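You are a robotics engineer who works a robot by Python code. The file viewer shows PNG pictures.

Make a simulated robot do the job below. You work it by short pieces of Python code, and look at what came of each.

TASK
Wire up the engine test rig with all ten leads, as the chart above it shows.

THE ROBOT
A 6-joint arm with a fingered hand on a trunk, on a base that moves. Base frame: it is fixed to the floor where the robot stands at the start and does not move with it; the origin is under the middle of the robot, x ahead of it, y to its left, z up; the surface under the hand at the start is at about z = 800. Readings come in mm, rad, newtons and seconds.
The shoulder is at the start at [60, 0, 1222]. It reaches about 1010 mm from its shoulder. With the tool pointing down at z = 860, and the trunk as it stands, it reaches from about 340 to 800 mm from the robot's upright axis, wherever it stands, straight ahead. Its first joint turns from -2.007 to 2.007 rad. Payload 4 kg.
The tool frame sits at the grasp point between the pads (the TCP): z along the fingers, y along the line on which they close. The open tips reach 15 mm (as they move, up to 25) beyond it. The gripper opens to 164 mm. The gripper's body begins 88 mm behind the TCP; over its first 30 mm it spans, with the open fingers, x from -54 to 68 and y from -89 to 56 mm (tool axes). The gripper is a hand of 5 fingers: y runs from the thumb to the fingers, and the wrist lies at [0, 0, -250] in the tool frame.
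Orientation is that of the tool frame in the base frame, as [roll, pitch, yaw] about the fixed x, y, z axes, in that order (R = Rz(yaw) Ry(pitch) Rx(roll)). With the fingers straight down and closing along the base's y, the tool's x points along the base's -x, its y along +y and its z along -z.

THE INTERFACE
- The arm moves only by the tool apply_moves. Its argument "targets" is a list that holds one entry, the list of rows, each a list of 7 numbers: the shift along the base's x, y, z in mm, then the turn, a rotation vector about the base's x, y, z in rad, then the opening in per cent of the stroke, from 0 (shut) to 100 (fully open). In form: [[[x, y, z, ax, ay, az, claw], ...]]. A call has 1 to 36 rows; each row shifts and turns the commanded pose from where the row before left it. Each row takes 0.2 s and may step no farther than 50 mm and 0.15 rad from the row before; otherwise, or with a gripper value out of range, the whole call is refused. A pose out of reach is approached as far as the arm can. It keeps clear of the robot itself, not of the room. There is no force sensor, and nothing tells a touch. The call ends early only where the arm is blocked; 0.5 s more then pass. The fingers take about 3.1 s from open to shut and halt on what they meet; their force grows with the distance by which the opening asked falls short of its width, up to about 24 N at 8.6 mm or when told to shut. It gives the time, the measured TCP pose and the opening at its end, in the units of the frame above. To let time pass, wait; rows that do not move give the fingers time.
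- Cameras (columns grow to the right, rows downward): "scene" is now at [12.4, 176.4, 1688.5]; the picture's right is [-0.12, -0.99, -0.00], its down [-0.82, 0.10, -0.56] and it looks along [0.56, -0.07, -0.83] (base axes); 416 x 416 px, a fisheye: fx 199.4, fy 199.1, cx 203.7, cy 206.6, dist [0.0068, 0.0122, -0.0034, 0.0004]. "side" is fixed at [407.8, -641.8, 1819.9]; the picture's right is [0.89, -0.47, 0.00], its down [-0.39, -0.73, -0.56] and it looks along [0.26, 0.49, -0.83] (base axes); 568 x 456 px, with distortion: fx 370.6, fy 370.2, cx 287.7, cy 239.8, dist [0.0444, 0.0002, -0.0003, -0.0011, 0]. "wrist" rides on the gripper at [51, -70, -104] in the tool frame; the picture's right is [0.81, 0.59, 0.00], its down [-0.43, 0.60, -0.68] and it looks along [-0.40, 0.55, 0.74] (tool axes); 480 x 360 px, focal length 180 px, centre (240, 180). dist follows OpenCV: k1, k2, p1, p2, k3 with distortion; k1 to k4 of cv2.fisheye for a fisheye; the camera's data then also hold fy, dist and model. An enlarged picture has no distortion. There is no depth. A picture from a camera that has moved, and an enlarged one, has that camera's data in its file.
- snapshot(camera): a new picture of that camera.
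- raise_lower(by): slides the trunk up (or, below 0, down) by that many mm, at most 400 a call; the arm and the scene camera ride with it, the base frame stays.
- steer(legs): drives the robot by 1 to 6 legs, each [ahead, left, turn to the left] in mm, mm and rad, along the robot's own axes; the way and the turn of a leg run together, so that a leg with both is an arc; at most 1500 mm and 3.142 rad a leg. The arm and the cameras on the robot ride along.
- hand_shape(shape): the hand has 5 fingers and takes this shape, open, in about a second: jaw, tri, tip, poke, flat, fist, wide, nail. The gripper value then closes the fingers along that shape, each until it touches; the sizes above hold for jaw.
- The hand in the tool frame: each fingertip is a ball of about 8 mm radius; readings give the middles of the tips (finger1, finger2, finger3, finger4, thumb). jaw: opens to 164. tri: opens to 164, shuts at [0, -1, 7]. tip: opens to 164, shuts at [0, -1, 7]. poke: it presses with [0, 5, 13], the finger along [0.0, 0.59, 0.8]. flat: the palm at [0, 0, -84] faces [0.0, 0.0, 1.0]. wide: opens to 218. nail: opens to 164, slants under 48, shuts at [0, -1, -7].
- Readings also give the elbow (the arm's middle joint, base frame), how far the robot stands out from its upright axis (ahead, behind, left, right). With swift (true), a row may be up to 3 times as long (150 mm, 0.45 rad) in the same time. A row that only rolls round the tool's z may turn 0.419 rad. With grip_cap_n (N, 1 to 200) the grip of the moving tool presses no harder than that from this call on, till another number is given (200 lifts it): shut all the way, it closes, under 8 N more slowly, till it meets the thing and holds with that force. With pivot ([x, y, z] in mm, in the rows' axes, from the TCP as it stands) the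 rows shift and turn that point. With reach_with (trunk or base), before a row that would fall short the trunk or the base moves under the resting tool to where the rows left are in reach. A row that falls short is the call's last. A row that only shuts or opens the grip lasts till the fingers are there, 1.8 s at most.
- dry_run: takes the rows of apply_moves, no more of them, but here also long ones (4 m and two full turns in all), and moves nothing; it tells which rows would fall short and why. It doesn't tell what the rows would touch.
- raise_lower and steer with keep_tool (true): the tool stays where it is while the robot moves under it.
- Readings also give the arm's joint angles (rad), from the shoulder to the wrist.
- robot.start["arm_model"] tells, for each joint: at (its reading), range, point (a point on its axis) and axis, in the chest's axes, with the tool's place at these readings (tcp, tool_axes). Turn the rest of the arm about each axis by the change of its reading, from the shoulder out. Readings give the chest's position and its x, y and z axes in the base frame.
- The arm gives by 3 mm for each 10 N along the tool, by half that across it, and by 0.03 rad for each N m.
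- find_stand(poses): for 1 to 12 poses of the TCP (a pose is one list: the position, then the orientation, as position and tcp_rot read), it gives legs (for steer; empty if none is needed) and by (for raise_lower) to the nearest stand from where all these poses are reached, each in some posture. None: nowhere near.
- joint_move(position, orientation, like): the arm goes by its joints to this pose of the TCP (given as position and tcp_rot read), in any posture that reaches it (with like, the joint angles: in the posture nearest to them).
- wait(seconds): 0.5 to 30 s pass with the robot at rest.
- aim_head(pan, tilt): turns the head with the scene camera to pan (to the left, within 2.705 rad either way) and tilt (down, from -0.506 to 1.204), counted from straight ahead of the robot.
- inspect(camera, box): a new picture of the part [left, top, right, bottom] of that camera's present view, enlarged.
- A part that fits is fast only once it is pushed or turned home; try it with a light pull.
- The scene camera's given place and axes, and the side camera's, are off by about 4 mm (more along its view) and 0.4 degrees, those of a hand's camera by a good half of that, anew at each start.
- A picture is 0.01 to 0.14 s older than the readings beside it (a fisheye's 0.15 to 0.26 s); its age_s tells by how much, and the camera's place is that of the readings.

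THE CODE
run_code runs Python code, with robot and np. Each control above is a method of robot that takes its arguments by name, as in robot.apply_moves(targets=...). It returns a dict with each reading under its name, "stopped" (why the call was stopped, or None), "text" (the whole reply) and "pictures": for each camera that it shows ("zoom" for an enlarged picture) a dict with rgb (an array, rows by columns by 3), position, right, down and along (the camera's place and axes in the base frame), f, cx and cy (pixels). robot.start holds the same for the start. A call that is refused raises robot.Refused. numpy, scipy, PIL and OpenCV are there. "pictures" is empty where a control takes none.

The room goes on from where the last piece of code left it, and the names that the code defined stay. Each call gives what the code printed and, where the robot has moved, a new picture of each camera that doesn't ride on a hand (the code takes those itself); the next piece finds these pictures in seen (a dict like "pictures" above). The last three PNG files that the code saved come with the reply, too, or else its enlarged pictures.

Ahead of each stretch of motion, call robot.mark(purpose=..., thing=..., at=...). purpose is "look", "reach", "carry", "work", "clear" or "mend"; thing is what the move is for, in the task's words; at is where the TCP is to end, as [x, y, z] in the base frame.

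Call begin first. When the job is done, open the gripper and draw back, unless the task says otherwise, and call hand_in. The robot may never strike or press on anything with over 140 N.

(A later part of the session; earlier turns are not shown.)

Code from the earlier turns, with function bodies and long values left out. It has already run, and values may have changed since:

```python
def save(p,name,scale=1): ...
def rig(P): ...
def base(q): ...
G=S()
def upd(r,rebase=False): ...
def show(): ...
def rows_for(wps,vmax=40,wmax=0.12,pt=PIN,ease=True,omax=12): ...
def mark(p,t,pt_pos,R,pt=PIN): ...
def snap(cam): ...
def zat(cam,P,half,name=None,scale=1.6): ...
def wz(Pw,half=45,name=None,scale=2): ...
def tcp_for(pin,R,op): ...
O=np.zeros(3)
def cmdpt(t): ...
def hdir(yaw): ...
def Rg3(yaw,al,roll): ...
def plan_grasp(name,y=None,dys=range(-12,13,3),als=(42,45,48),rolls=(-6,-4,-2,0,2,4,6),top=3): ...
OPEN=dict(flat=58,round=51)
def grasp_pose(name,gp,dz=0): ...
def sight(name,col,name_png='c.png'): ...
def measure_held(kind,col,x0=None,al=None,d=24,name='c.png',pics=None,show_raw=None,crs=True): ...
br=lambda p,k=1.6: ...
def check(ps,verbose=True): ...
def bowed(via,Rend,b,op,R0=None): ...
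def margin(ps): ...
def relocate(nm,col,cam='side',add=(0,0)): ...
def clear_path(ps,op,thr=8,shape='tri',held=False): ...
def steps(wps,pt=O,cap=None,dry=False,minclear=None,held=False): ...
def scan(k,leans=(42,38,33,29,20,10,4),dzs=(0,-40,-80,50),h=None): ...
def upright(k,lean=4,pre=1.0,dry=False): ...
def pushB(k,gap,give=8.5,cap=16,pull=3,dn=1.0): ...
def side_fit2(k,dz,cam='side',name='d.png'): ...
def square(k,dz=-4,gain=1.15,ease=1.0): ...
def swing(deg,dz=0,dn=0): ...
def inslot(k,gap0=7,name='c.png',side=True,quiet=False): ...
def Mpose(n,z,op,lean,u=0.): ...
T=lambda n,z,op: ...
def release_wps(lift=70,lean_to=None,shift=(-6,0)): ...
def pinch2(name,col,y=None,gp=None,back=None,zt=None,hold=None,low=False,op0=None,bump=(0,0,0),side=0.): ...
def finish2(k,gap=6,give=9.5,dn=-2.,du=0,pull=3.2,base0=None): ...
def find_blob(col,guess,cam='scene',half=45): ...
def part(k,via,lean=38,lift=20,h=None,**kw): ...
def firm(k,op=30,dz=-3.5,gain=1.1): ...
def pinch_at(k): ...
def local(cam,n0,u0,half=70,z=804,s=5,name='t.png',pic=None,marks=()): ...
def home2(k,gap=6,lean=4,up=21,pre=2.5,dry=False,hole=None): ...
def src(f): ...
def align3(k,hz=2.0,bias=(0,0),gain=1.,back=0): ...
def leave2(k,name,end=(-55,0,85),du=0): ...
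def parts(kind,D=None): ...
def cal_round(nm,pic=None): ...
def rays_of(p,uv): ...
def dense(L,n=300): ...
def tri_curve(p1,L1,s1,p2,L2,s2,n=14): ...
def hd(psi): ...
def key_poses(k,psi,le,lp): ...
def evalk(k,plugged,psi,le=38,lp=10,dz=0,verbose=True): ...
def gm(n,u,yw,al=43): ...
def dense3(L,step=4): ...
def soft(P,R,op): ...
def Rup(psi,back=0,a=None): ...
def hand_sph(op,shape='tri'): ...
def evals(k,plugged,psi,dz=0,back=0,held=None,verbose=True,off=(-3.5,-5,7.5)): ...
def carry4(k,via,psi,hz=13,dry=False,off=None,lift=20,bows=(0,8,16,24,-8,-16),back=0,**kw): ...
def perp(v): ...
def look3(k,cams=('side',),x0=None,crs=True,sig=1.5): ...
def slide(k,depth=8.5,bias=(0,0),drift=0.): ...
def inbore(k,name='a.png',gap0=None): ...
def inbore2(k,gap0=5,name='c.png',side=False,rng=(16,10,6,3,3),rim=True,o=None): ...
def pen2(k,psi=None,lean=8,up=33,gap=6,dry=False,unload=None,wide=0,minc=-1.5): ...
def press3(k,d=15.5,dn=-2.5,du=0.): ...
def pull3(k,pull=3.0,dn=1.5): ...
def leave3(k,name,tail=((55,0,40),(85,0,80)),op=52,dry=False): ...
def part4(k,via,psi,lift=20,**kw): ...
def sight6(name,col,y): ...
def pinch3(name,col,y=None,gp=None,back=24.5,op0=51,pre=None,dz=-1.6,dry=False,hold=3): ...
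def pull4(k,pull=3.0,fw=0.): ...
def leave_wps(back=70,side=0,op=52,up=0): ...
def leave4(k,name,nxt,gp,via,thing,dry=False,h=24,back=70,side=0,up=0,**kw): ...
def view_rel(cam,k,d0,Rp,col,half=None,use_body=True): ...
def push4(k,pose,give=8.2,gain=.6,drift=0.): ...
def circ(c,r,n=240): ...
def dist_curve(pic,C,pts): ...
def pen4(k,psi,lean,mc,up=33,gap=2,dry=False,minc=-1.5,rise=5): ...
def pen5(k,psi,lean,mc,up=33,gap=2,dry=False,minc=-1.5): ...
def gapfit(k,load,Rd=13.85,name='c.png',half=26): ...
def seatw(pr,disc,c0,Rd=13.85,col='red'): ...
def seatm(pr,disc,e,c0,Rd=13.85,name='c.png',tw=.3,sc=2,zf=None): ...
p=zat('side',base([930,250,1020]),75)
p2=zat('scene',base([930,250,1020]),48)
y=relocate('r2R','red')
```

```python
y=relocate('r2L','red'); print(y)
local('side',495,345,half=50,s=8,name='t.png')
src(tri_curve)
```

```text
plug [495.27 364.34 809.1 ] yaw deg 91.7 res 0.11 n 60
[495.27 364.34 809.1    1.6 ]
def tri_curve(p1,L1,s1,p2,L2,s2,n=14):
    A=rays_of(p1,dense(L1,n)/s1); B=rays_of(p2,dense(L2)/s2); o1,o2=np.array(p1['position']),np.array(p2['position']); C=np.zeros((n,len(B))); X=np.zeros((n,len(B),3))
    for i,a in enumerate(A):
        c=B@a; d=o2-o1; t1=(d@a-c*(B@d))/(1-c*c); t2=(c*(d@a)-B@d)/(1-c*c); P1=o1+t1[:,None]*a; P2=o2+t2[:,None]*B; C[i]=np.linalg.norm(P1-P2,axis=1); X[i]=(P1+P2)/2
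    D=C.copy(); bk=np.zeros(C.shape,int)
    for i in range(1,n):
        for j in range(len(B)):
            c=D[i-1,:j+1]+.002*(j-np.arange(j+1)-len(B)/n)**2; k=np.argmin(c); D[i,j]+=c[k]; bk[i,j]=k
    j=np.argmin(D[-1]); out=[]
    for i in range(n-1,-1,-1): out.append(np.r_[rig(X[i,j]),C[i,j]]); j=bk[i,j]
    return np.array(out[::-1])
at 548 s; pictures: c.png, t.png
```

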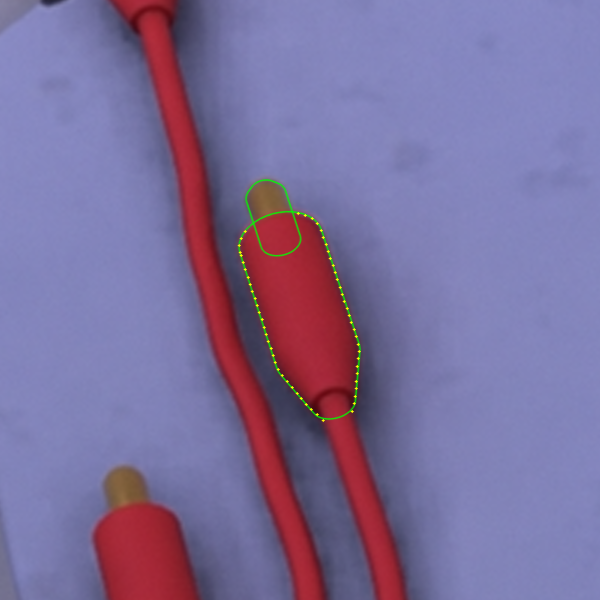

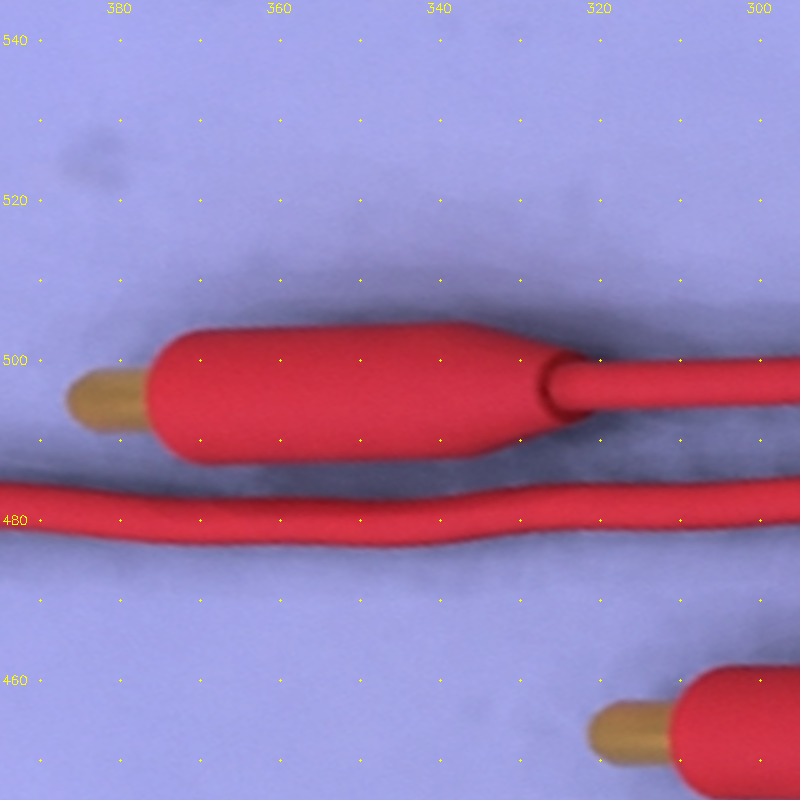

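```python
def leave_pen(tail=((45,0,60),),op=52):
    R0=G.cR; p=G.cP; h=rig(G.h); sd=np.array([h[1],-h[0],0]); v=lambda d,s,z:base(h*d+sd*s+[0,0,z])
    return [(p+v(.5,0,-1.5),R0,14),(p+v(2,0,2),R0,26),(p+v(7,0,11),R0,38),(p+v(18,0,27),R0,48)]+[(p+v(*t),R0,op) for t in tail]
def leave5(k,name,w0,nxt,gp,via,thing,dry=False,h=24,hoff=(0,0,0),**kw):
    G.plugged[k]=name; G.target=nxt; G.gp=gp; op=OPEN['round']; pin,R=grasp_pose(nxt,gp); pin=pin+base(hoff); best=None
    for b in (0,8,-8,16,-16):
        w1=bowed([(base(p),s) for p,s in via],R,b,op)+[(tcp_for(pin+[0,0,h],R,op),R,op)]
        rows,ps=rows_for(w0+w1,pt=O,omax=11.5,ease=True,**kw); m,j6,st=margin(ps); sc=min(m,.1)*3+min(j6,.2)-max(st-.2,0)-abs(b)*.001
        if best is None or sc>best[0]: best=(sc,b,rows,ps,(m,j6,st))
    _,b,rows,ps,mg=best; m=clear_path(ps[2:],[r[6]*1.64 for r in rows[2:]],thr=6); check(ps); print('  bow',b,'margin',np.round(mg,2),'soft',[(i,s) for i,s in enumerate(soft(P,R_,50) for P,R_ in ps) if s])
    if dry or G.problem: print('  not run'); return ps
    i0=int(np.argmin([np.linalg.norm(P-w0[-1][0]) for P,_ in ps]))+1
    def run(a,b):
        for i in range(a,b,36):
            j=min(i+36,b); r=robot.apply_moves(targets=[[list(map(float,x)) for x in rows[i:j]]]); G.cP,G.cR=ps[j-1]; G.open=rows[j-1][6]*1.64; upd(r)
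            if r['stopped']: print(r['text']); show(); raise RuntimeError('stopped')
    mark('clear',G.thing,ps[i0-1][0],ps[i0-1][1],O); run(0,i0)
    G.thing=thing; mark('reach',thing,tcp_for(pin,R,op),R,O); run(i0,len(rows)); show(); G.penmode=False
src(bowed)
gp=plan_grasp('r2L',als=(43,),dys=(0,),rolls=(-2,0,2))
via=[((850,195,1045),.08),((690,250,1010),.45),((560,310,925),.88)]
ps=leave5('S1','r1R',leave_pen(),'r2L',(0,43,0),via,'red lead for TOWER B - SPARK 3',dry=True)
print(np.array([rig(P) for P,R in ps]).round(0))
```

```text
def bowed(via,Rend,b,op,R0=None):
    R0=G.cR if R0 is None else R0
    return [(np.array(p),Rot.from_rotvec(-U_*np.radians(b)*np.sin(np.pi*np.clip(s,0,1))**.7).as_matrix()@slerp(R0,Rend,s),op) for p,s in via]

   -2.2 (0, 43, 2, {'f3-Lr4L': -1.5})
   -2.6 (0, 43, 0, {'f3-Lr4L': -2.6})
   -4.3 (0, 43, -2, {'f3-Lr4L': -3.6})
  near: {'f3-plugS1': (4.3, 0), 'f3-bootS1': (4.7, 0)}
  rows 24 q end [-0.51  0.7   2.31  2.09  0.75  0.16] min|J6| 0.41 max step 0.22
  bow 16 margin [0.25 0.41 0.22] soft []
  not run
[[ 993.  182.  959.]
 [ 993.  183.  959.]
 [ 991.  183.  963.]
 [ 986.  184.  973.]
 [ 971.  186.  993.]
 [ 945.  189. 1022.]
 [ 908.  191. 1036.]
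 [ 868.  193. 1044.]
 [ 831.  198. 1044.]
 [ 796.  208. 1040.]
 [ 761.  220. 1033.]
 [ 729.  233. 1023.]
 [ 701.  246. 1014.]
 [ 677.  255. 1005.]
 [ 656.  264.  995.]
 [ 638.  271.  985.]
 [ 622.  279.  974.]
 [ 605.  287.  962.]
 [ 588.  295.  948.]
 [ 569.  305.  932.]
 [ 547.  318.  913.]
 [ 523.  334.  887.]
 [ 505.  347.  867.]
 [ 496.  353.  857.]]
at 548 s; pictures: none, as the robot has not moved
```

```python
leave5('S1','r1R',leave_pen(),'r2L',(0,43,0),via,'red lead for TOWER B - SPARK 3')
y=sight('r2L','red')
```

```text
near: {'f3-plugS1': (4.3, 0), 'f3-bootS1': (4.7, 0)}
  rows 24 q end [-0.51  0.7   2.31  2.09  0.75  0.16] min|J6| 0.41 max step 0.22
  bow 16 margin [0.25 0.41 0.22] soft []
t 553.7 stopped None | tcp rig [497.07 350.96 856.8 ] meas-cmd [ 1.46 -2.25  0.21] rot [ 9.5 -6.7 -1.6] w 50.8 q [-0.5   0.7   2.31  2.1   0.76  0.14]
   tips [[110.7, -36.2, -8.6], [19.6, 26.4, 6.9], [-20.3, 27.5, 7.6], [-112.3, -36.9, -11.2], [-0.3, -34.1, 6.5]]
  plug [491.07 363.79 811.21] yaw deg 103.4 res 1.55 n 62
at 554 s; pictures: scene, side, a.png, c.png
```

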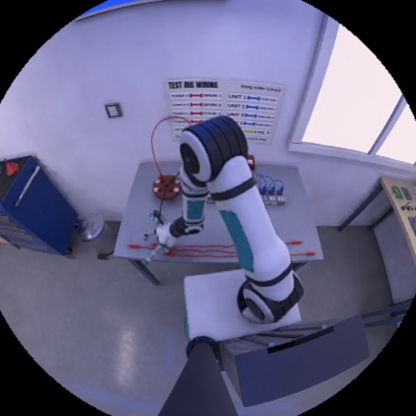

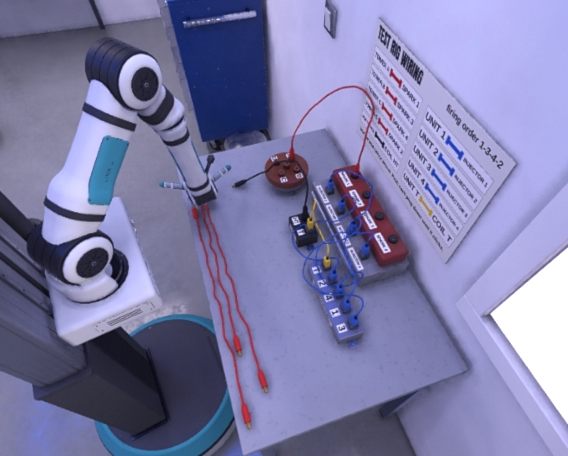

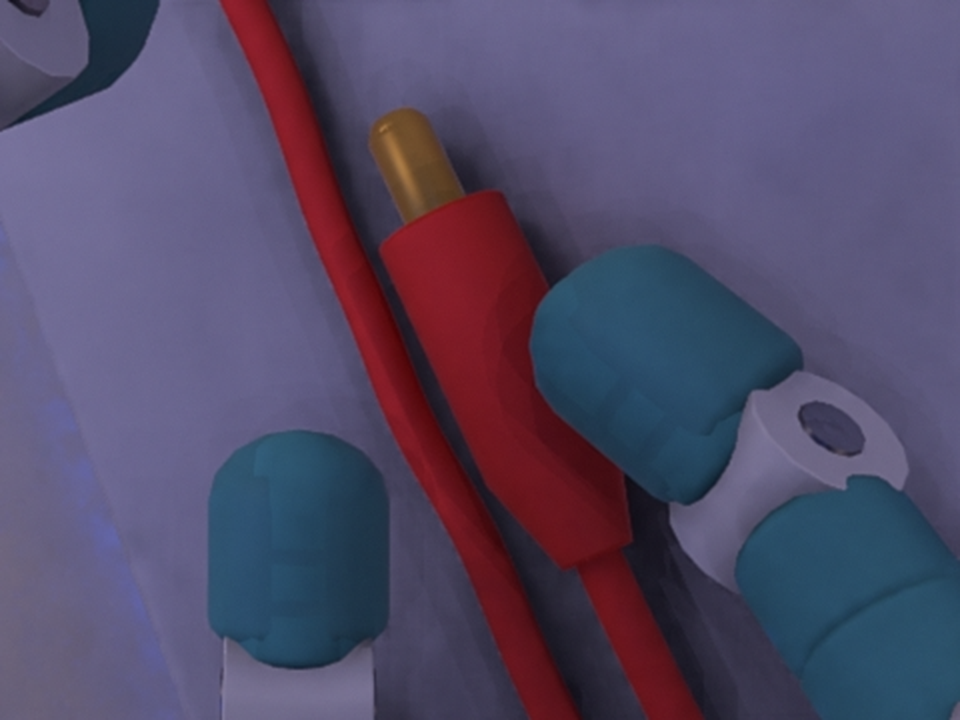

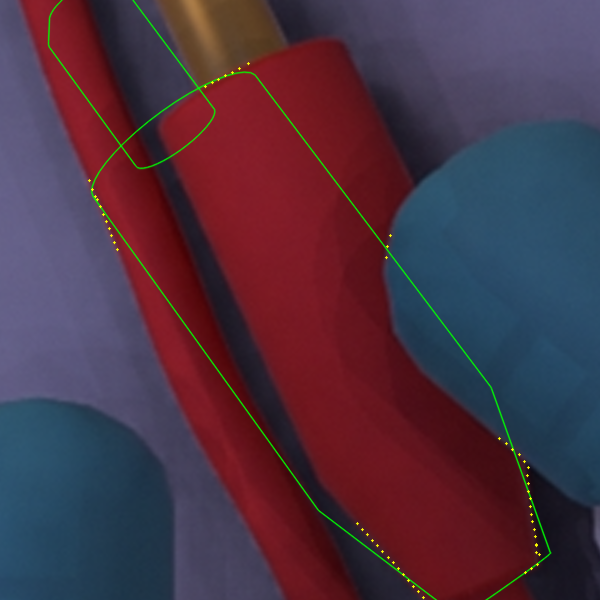

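```python
y6,pitch=sight6('r2L','red',np.array([496.5,364.5,809.5,np.radians(91.7)]))
pic=wz(base([490,345,805]),50); local('wrist',492,345,half=35,z=804,s=10,name='t.png',pic=pic)
```

```text
face [498.33 364.97 809.61] yaw 91.7 pitch 0.1 axis height at the pinch 809.6 (np.float64(0.14), 204)
at 554 s; pictures: c.png, t.png
```

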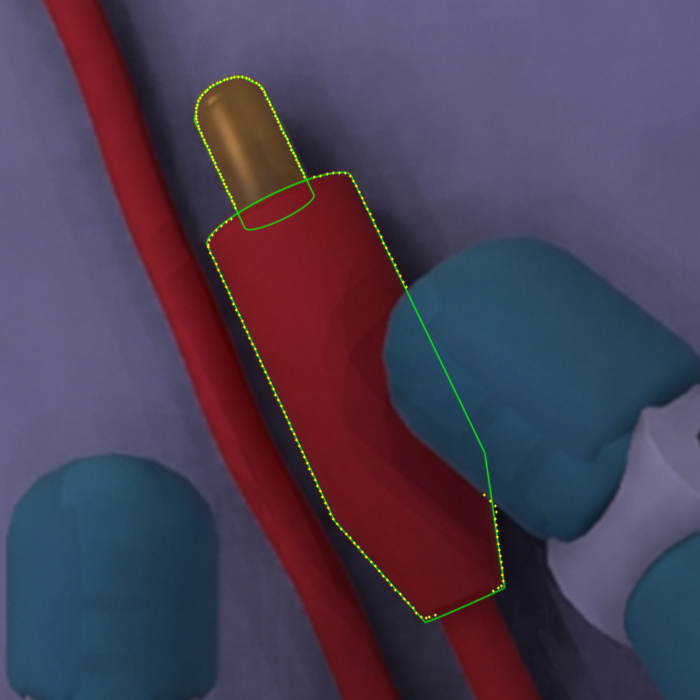

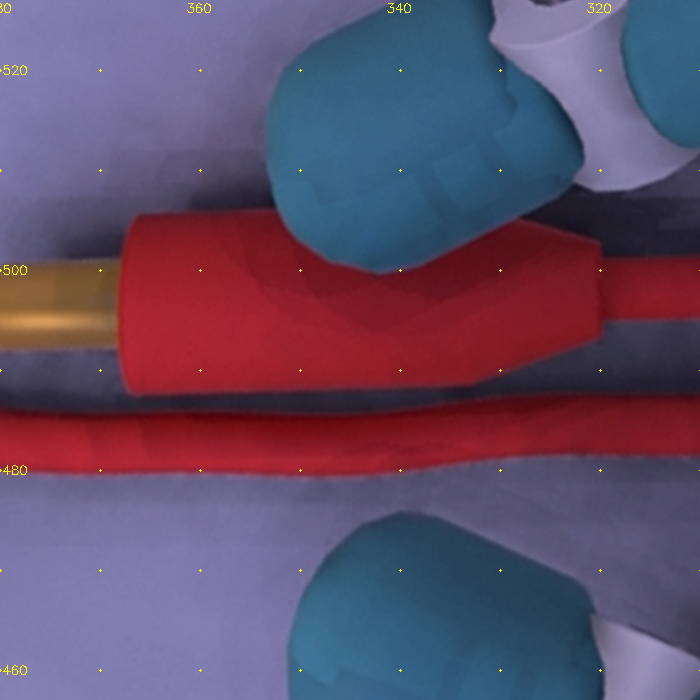

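```python
mcf=np.array([1.2,-1.8,.2]); a0=hdir(y6[3]); R=Rg3(y6[3],43,0); pin=base([y6[0]+11,y6[1],809.6-1.6]-mcf)-24.5*a0
wp=[(tcp_for(pin+base(d),R,o),R,o) for d,o in [((-11,0,16),47),((-9.5,0,8.5),43),((-3,0,7.5),41),((3,0,6),41),((1.5,0,1),41)]]
ps=steps(wp,pt=O,dry=True); clear_path(ps,[w[2] for w in wp],thr=3)
mark('reach',G.thing,tcp_for(pin,R,32),R,O); steps(wp,pt=O)
y7,pitch=sight6('r2L','red',y6+[11,0,0,0]); save(br(wz(base([505,345,808]),55),1.3),'a.png',1.8)
```

```text
near: {'f3-table': (-0.2, 4), 'f2-table': (-0.2, 4)}
t 555.2 stopped None | tcp rig [509.1  351.02 832.8 ] meas-cmd [-0.94 -1.86  2.36] rot [ 9.5 -6.7 -1.6] w 37.9 q [-0.48  0.79  2.25  2.09  0.78  0.11]
   tips [[109.3, -34.5, -7.3], [13.1, 17.1, 3.5], [-13.3, 16.1, 2.7], [-110.5, -35.8, -8.7], [-0.1, -24.0, 4.2]]
  face [510.94 365.08 808.1 ] yaw 86.5 pitch 0.5 axis height at the pinch 807.9 (np.float64(0.16), 237)
at 555 s; pictures: scene, side, c.png, a.png
```

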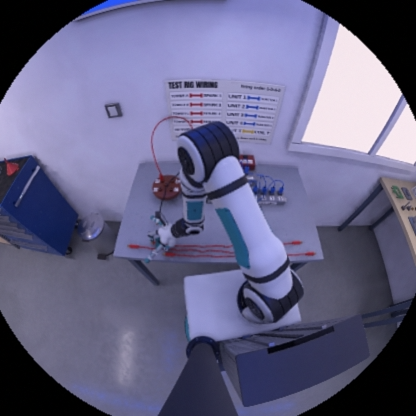

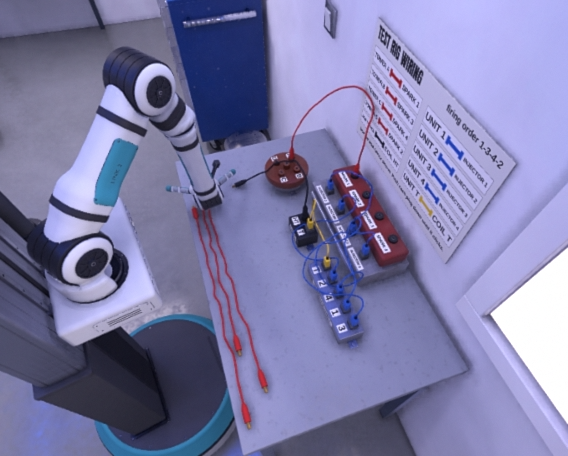

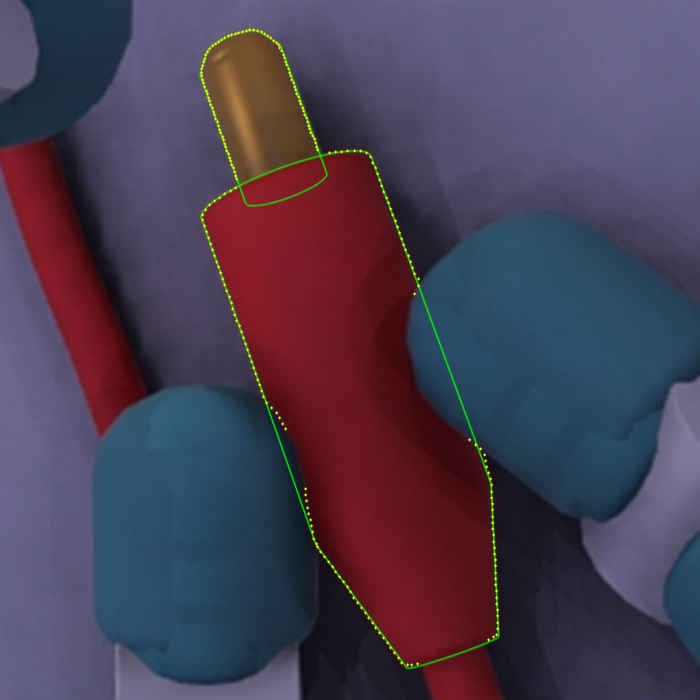

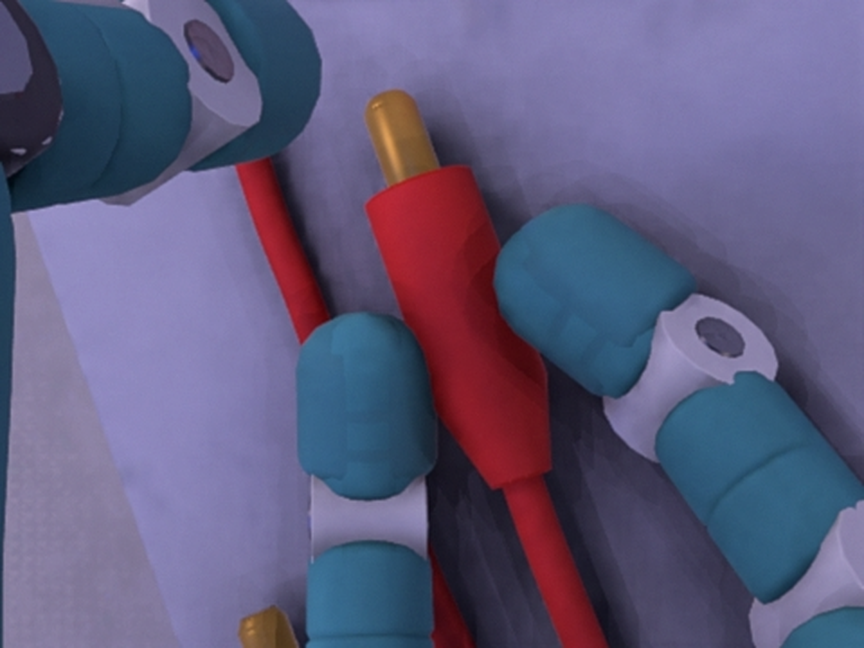

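```python
print([ (rig(G.P+G.R@t)).round(1) for t in G.tips[[1,2,4]]], rig(G.cP), rig(tcp_for(pin,R,41)), rig(pin))
for l in G.log[-3:]: print(l[0],rig(l[1]),rig(l[3]))
r=robot.snapshot(camera='side'); print({k:r[k] for k in r if k not in('pictures','text')}); print(r['text'][:900])
```

```text
[array([522.6, 342.4, 817.9]), array([496.2, 341.8, 819. ]), array([508.3, 370.3, 847.7])] [510.05 352.88 830.44] [508.55 352.88 829.44] [508.87 342.28 807.8 ]
549.6 [ 945.51  188.1  1025.3 ] [ 944.8   189.12 1022.22]
553.7 [497.07 350.96 856.8 ] [495.61 353.21 856.59]
555.2 [509.1  351.02 832.8 ] [510.05 352.88 830.44]
{'stopped': None, 'taken': ''}
taken
at 555 s; pictures: none, as the robot has not moved
```

```python
r=robot.wait(seconds=.5); upd(r); show(); print([ (rig(G.P+G.R@t)).round(1) for t in G.tips[[1,2,4]]])
```

```text
t 555.8 stopped None | tcp rig [510.85 351.49 833.5 ] meas-cmd [ 0.8  -1.39  3.06] rot [ 8.4 -4.8 -2.6] w 39.9 q [-0.48  0.78  2.25  2.09  0.77  0.12]
   tips [[113.3, -36.8, -10.9], [17.1, 22.3, 7.1], [-17.3, 21.2, 5.3], [-110.5, -35.8, -8.7], [0.0, -27.8, 6.5]]
[array([528.3, 342.1, 812.4]), array([493.9, 340.6, 814.2]), array([510.1, 375.1, 849.6])]
at 556 s; pictures: scene, side
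```

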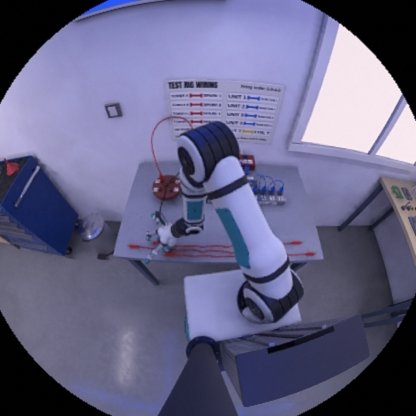

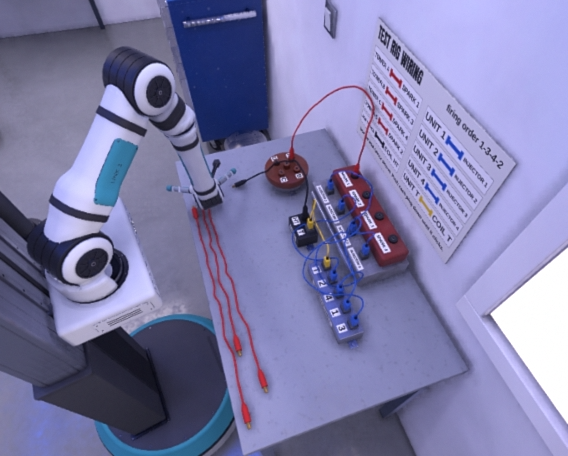

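```python
y7,pitch=sight6('r2L','red',y7); save(br(wz(base([505,345,808]),55),1.3),'a.png',1.8); print(G.open)
```

```text
face [510.32 364.19 807.45] yaw 86.6 pitch 0.3 axis height at the pinch 807.3 (np.float64(0.17), 269)
41
at 556 s; pictures: c.png, a.png
```

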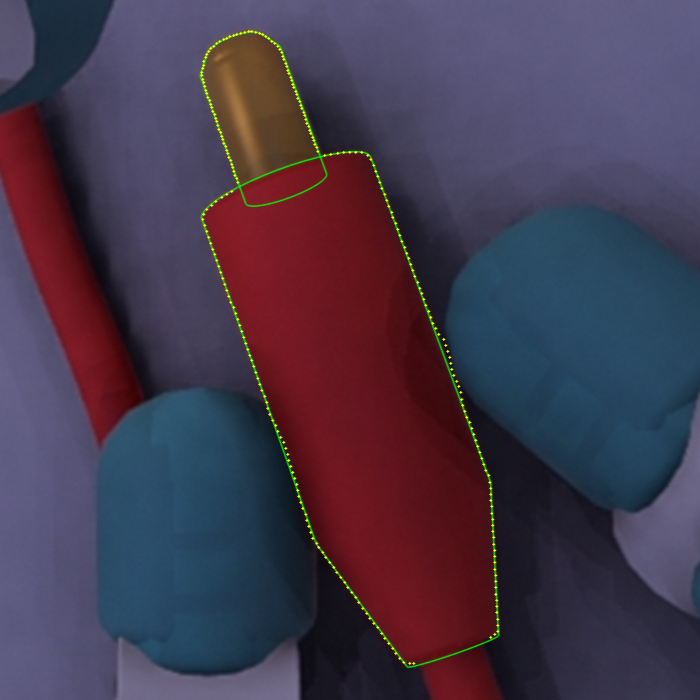

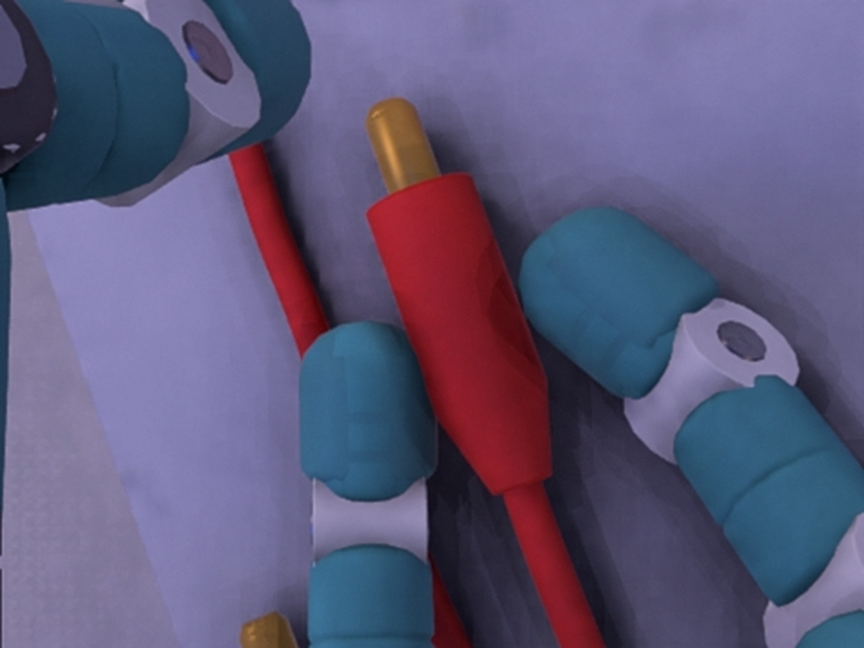

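```python
yy=np.array([y7[0]+.2,y7[1]+1.2,809.4,np.radians(87.5)]); pinch3('r2L','red',yy,gp=(0,43,0),pre=[((.5,0,.3),37)])
```

```text
near: {'f3-table': (-1.5, 1), 'f2-table': (-1.5, 1), 'f3-Lr4L': (2.8, 3)}
t 558.1 stopped None | tcp rig [510.05 342.97 822.5 ] meas-cmd [ 0.46 -1.16  1.39] rot [ 8.2 -2.4  1.3] w 16.5 q [-0.48  0.81  2.27  2.2   0.79  0.06]
   tips [[99.0, -32.0, 0.8], [11.3, 8.1, 5.3], [-11.7, 1.7, 1.7], [-103.3, -33.0, -2.5], [-0.2, -9.8, 1.9]]
  held: face [ 1.92 -5.51 23.82] alpha,lean,roll [42.98  7.87 -0.02] | pinch behind face 22.0 off axis [ 0.91 -6.24 -0.  ] (np.float64(0.14), 182)
  face [512.44 365.3  809.07] tips in plug [array([ 12.4,  -2.7, -21.3]), array([-10.6,  -9.8, -22.8]), array([ -0.3, -18.1, -13.3])]
at 558 s; pictures: scene, side, a.png, c.png
```

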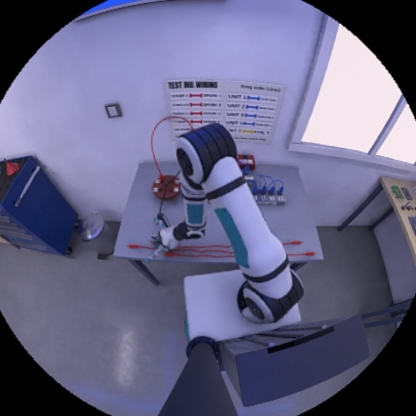

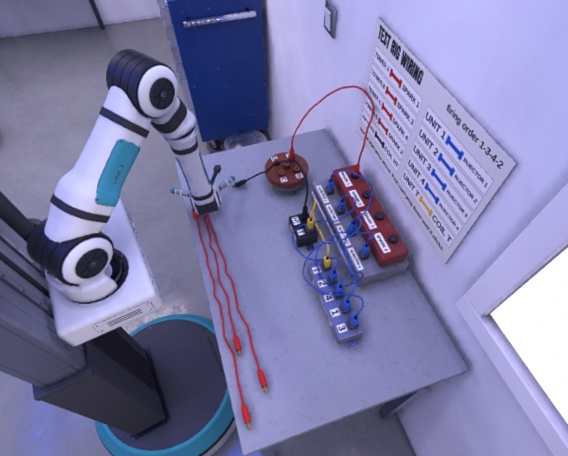

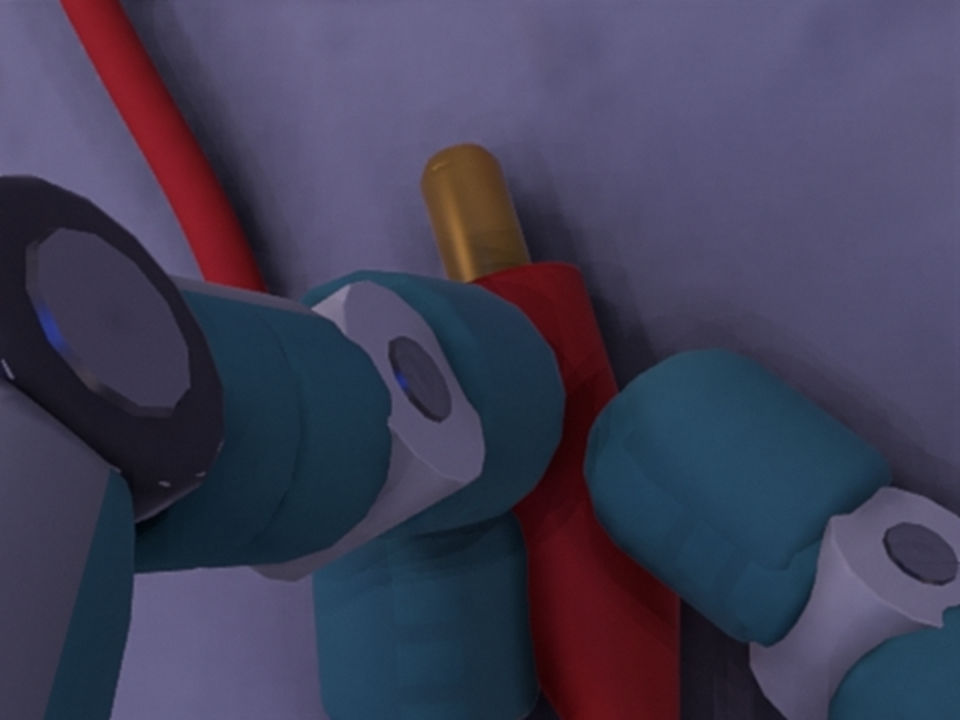

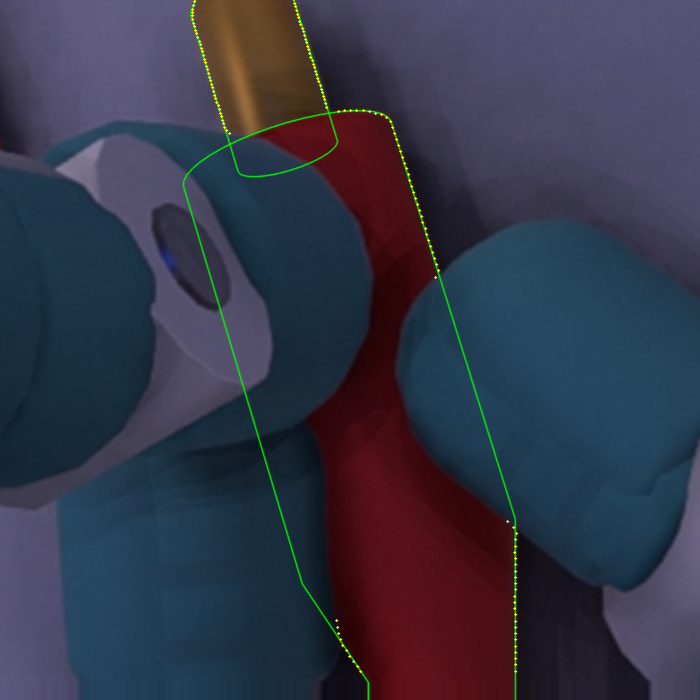

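```python
R=G.cR; p=G.cP; a0=hdir(np.radians(87.5)); pin=base([510+9.5,364.5,808])-24.5*a0
wp=[(p+base([4,0,-.5]),R,G.open),(p+base([9,0,-.5]),R,14),(p+base([9.5,1,3]),R,26),(tcp_for(pin+[0,0,5],R,39),R,39),(tcp_for(pin+[0,0,6],R,51),R,51),(tcp_for(pin+[0,0,6],R,51),R,51)]
mark('mend',G.thing,wp[-1][0],R,O); steps(wp,pt=O)
y7,pitch=sight6('r2L','red',np.array([521,365,809,np.radians(85)])); save(br(wz(base([510,345,808]),55),1.3),'a.png',1.8)
```

```text
t 560.1 stopped None | tcp rig [519.97 351.4  842.  ] meas-cmd [ 0.96 -1.98  3.41] rot [ 8.4  2.6 -3.7] w 55.8 q [-0.48  0.76  2.27  2.16  0.76  0.14]
   tips [[113.3, -36.4, -11.4], [20.4, 26.2, 6.5], [-19.0, 37.4, 6.0], [-113.8, -35.4, -10.9], [0.4, -33.7, 5.9]]
  face [519.99 364.25 807.3 ] yaw 81.3 pitch 0.2 axis height at the pinch 807.2 (np.float64(0.12), 259)
at 560 s; pictures: scene, side, c.png, a.png
```

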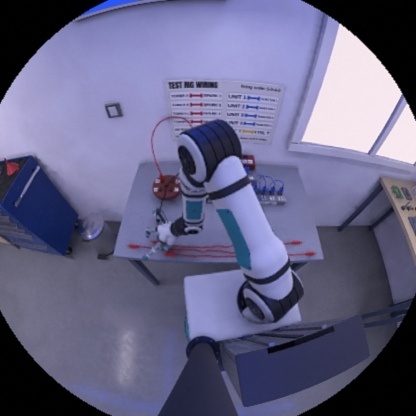

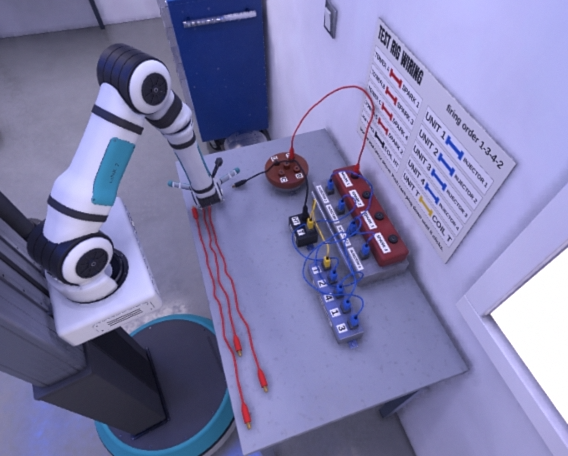

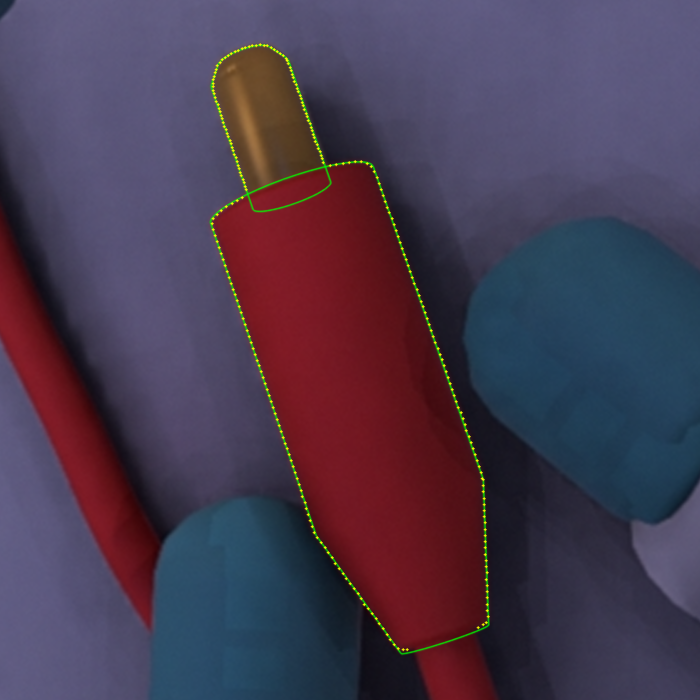

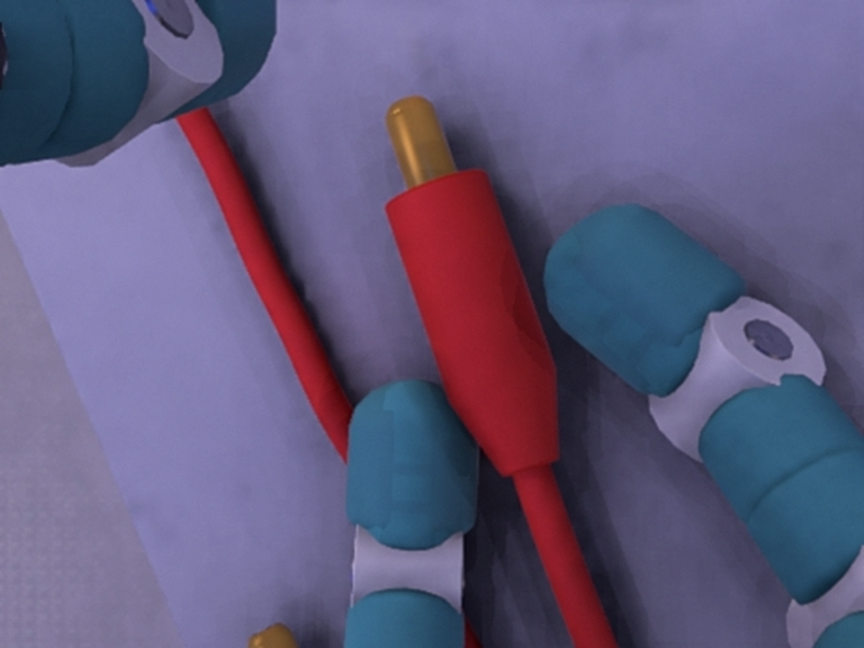

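```python
R=Rg3(np.radians(81.5),43,0); a0=hdir(np.radians(81.3)); pin=base([520.3,365,808])-24.5*a0
wp=[(tcp_for(pin+[0,0,12],R,51),R,51),(tcp_for(pin+[0,0,13],R,51),R,51)]; steps(wp,pt=O)
y7,pitch=sight6('r2L','red',y7); save(br(wz(base([510,345,808]),55),1.3),'a.png',1.8)
```

```text
t 561.0 stopped None | tcp rig [518.07 349.99 848.  ] meas-cmd [-0.5  -4.01  2.41] rot [ 2.5 -5.4  5. ] w 52.7 q [-0.52  0.73  2.31  2.33  0.76  0.09]
   tips [[113.3, -36.4, -11.4], [20.3, 27.0, 5.9], [-19.7, 30.1, 7.1], [-113.8, -35.4, -10.9], [0.4, -33.7, 5.9]]
  face [520.8  365.74 809.22] yaw 81.6 pitch 0.3 axis height at the pinch 809.1 (np.float64(0.14), 242)
at 561 s; pictures: scene, side, c.png, a.png
```

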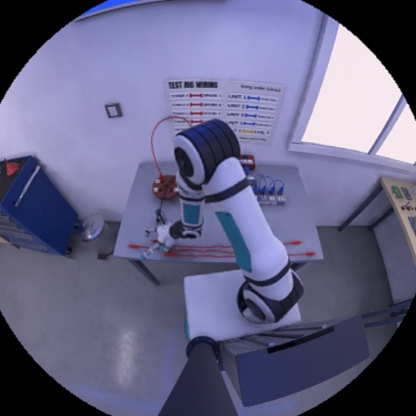

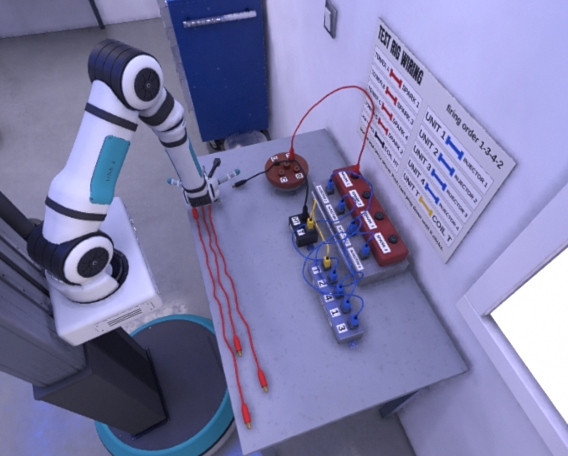

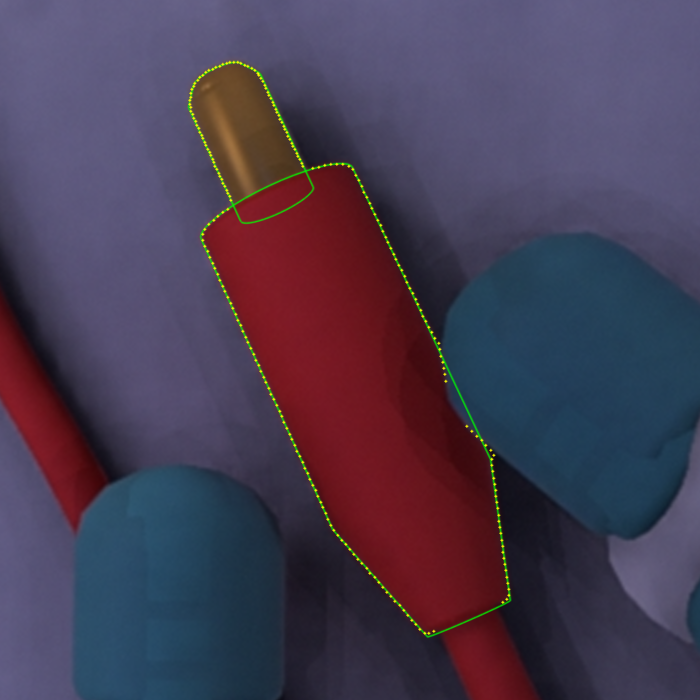

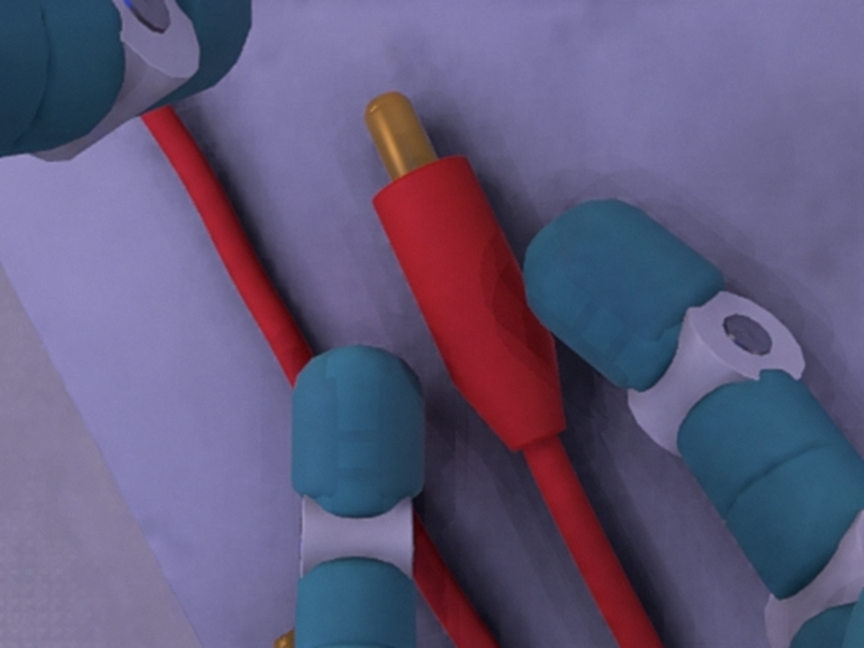

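```python
def tcp_now():
    p=snap('wrist'); Rc=np.stack([p['right'],p['down'],p['along']],1); C=np.array([[.81,.59,0],[-.43,.6,-.68],[-.4,.55,.74]]).T; U,_,V=np.linalg.svd(Rc@np.linalg.inv(C)); R=U@V
    return np.array(p['position'])-G.R@np.array([51,-70,-104.]),R
P_,R_=tcp_now(); print(rig(P_),rig(G.P),rig(G.cP)); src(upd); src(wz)
```

```text
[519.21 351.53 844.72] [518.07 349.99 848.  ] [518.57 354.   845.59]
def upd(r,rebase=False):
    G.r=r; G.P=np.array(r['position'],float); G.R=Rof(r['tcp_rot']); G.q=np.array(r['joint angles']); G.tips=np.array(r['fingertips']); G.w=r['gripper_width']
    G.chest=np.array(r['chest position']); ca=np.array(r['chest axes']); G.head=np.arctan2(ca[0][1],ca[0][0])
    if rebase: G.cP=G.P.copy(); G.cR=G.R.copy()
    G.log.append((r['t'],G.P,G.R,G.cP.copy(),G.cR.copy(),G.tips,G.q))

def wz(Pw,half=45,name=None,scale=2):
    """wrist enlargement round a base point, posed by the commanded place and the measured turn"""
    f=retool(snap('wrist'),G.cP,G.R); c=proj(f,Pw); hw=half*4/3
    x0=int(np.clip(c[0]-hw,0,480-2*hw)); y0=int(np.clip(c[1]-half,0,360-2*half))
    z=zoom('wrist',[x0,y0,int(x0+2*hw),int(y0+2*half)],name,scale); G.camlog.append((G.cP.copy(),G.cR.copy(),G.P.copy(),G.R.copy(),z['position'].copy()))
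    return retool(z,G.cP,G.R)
at 561 s; pictures: none, as the robot has not moved
```

```python
pinch3('r2L','red',y7,gp=(0,43,0),pre=[((0,0,6),51),((0,0,1.5),51)])
```

```text
near: {'f3-table': (-1.7, 3), 'f2-table': (-1.7, 3)}
t 563.7 stopped None | tcp rig [518.43 342.45 823.3 ] meas-cmd [ 0.74 -2.23  2.37] rot [ 2.  -9.4  6.1] w 4.0 q [-0.51  0.8   2.3   2.35  0.79  0.03]
   tips [[113.3, -36.4, -11.4], [15.0, 14.0, 6.3], [-7.8, 2.5, 10.0], [-113.8, -35.4, -10.9], [-1.2, -5.2, 6.6]]
  held: face [ 8.67 -5.23 24.84] alpha,lean,roll [43.45 14.44  0.03] | pinch behind face 22.0 off axis [ 0.43 -1.69 -0.  ] (np.float64(0.13), 207)
  face [529.44 365.02 807.96] tips in plug [array([ 12.8,   1.2, -24.3]), array([-11.9,  -4.6, -19.7]), array([ -6.3, -12.5, -15.3])]
at 564 s; pictures: scene, side, a.png, c.png
```

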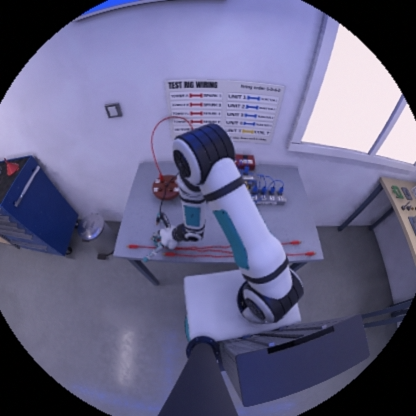

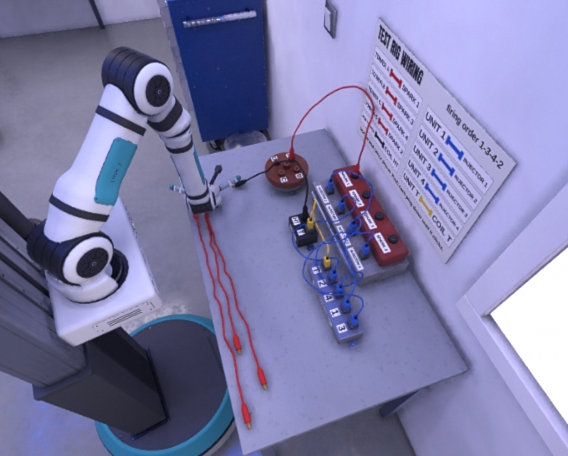

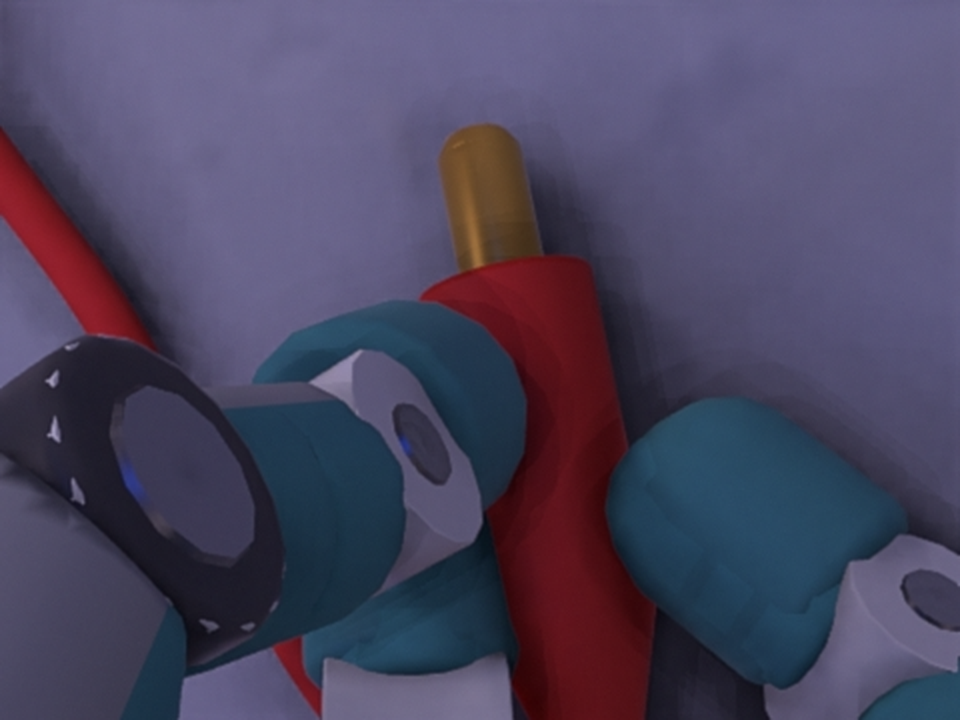

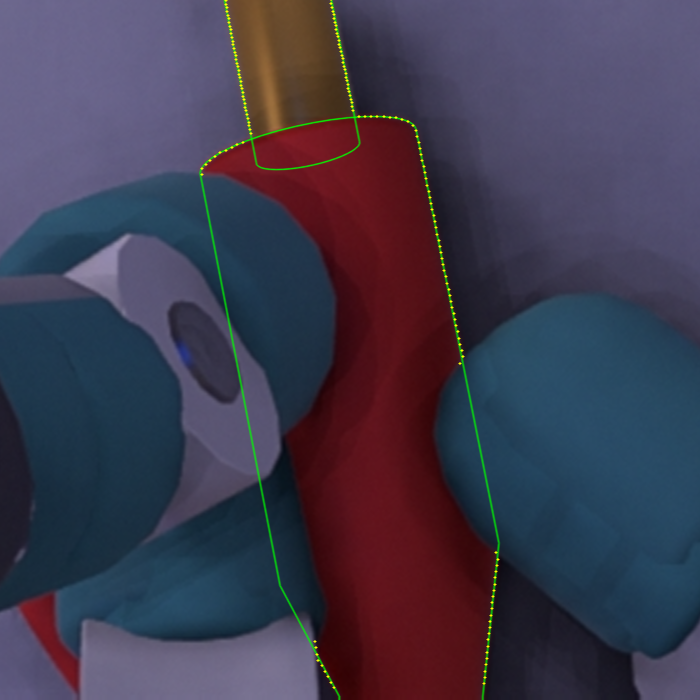

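```python
r=robot.wait(seconds=.5); upd(r); show(); pose=measure_held('round','red',x0=G.hx,show_raw='a.png',crs=False); print('  face',rig(pose[0]),'tips in plug',[((G.cP+G.R@t-pose[0])@pose[1]).round(1) for t in G.tips[[1,2,4]]])
print(r['text'])
```

```text
t 564.3 stopped None | tcp rig [518.75 342.4  823.4 ] meas-cmd [ 1.05 -2.28  2.47] rot [ 4.2 -7.7  6.1] w 1.6 q [-0.5   0.8   2.3   2.35  0.8   0.03]
   tips [[105.4, -33.6, -4.8], [15.0, 14.0, 6.3], [-7.8, 2.5, 10.0], [-105.6, -34.4, -4.7], [0.6, -4.1, 6.1]]
  held: face [ 8.08 -4.88 25.12] alpha,lean,roll [43.31 14.24 -0.04] | pinch behind face 21.8 off axis [ 0.92 -2.09  0.  ] (np.float64(0.13), 215)
  face [528.83 365.09 807.54] tips in plug [array([ 13.3,   0.8, -24.1]), array([-11.4,  -5. , -19.5]), array([ -3.7, -12.5, -15.8])]
t: 564.3
position: [565.3, 258.4, 823.4]
tcp_rot: [-2.316, -0.007, -0.295]
gripper_width: 1.6
shape: tri
fingertips: [[105.4, -33.6, -4.8], [15.0, 14.0, 6.3], [-7.8, 2.5, 10.0], [-105.6, -34.4, -4.7], [0.6, -4.1, 6.1]]
joint angles: [-0.504, 0.799, 0.0, 2.297, 2.349, 0.796, 0.031]
elbow: [460.8, 54.2, 1396.8]
trunk travel left (down, up): [-707.0, 283.0]
robot x, y, heading: [154.2, -81.7, -0.004]
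stands out: [529.0, 346.0, 401.0, 314.0]
chest position: [154.8, -78.0, 1178.0]
chest axes: [[1.0, -0.0014, -0.0009], [0.0014, 1.0, -0.0016], [0.0009, 0.0016, 1.0]]
head pan, tilt: [-0.124, 0.974]
at 564 s; pictures: scene, side, a.png, c.png
```

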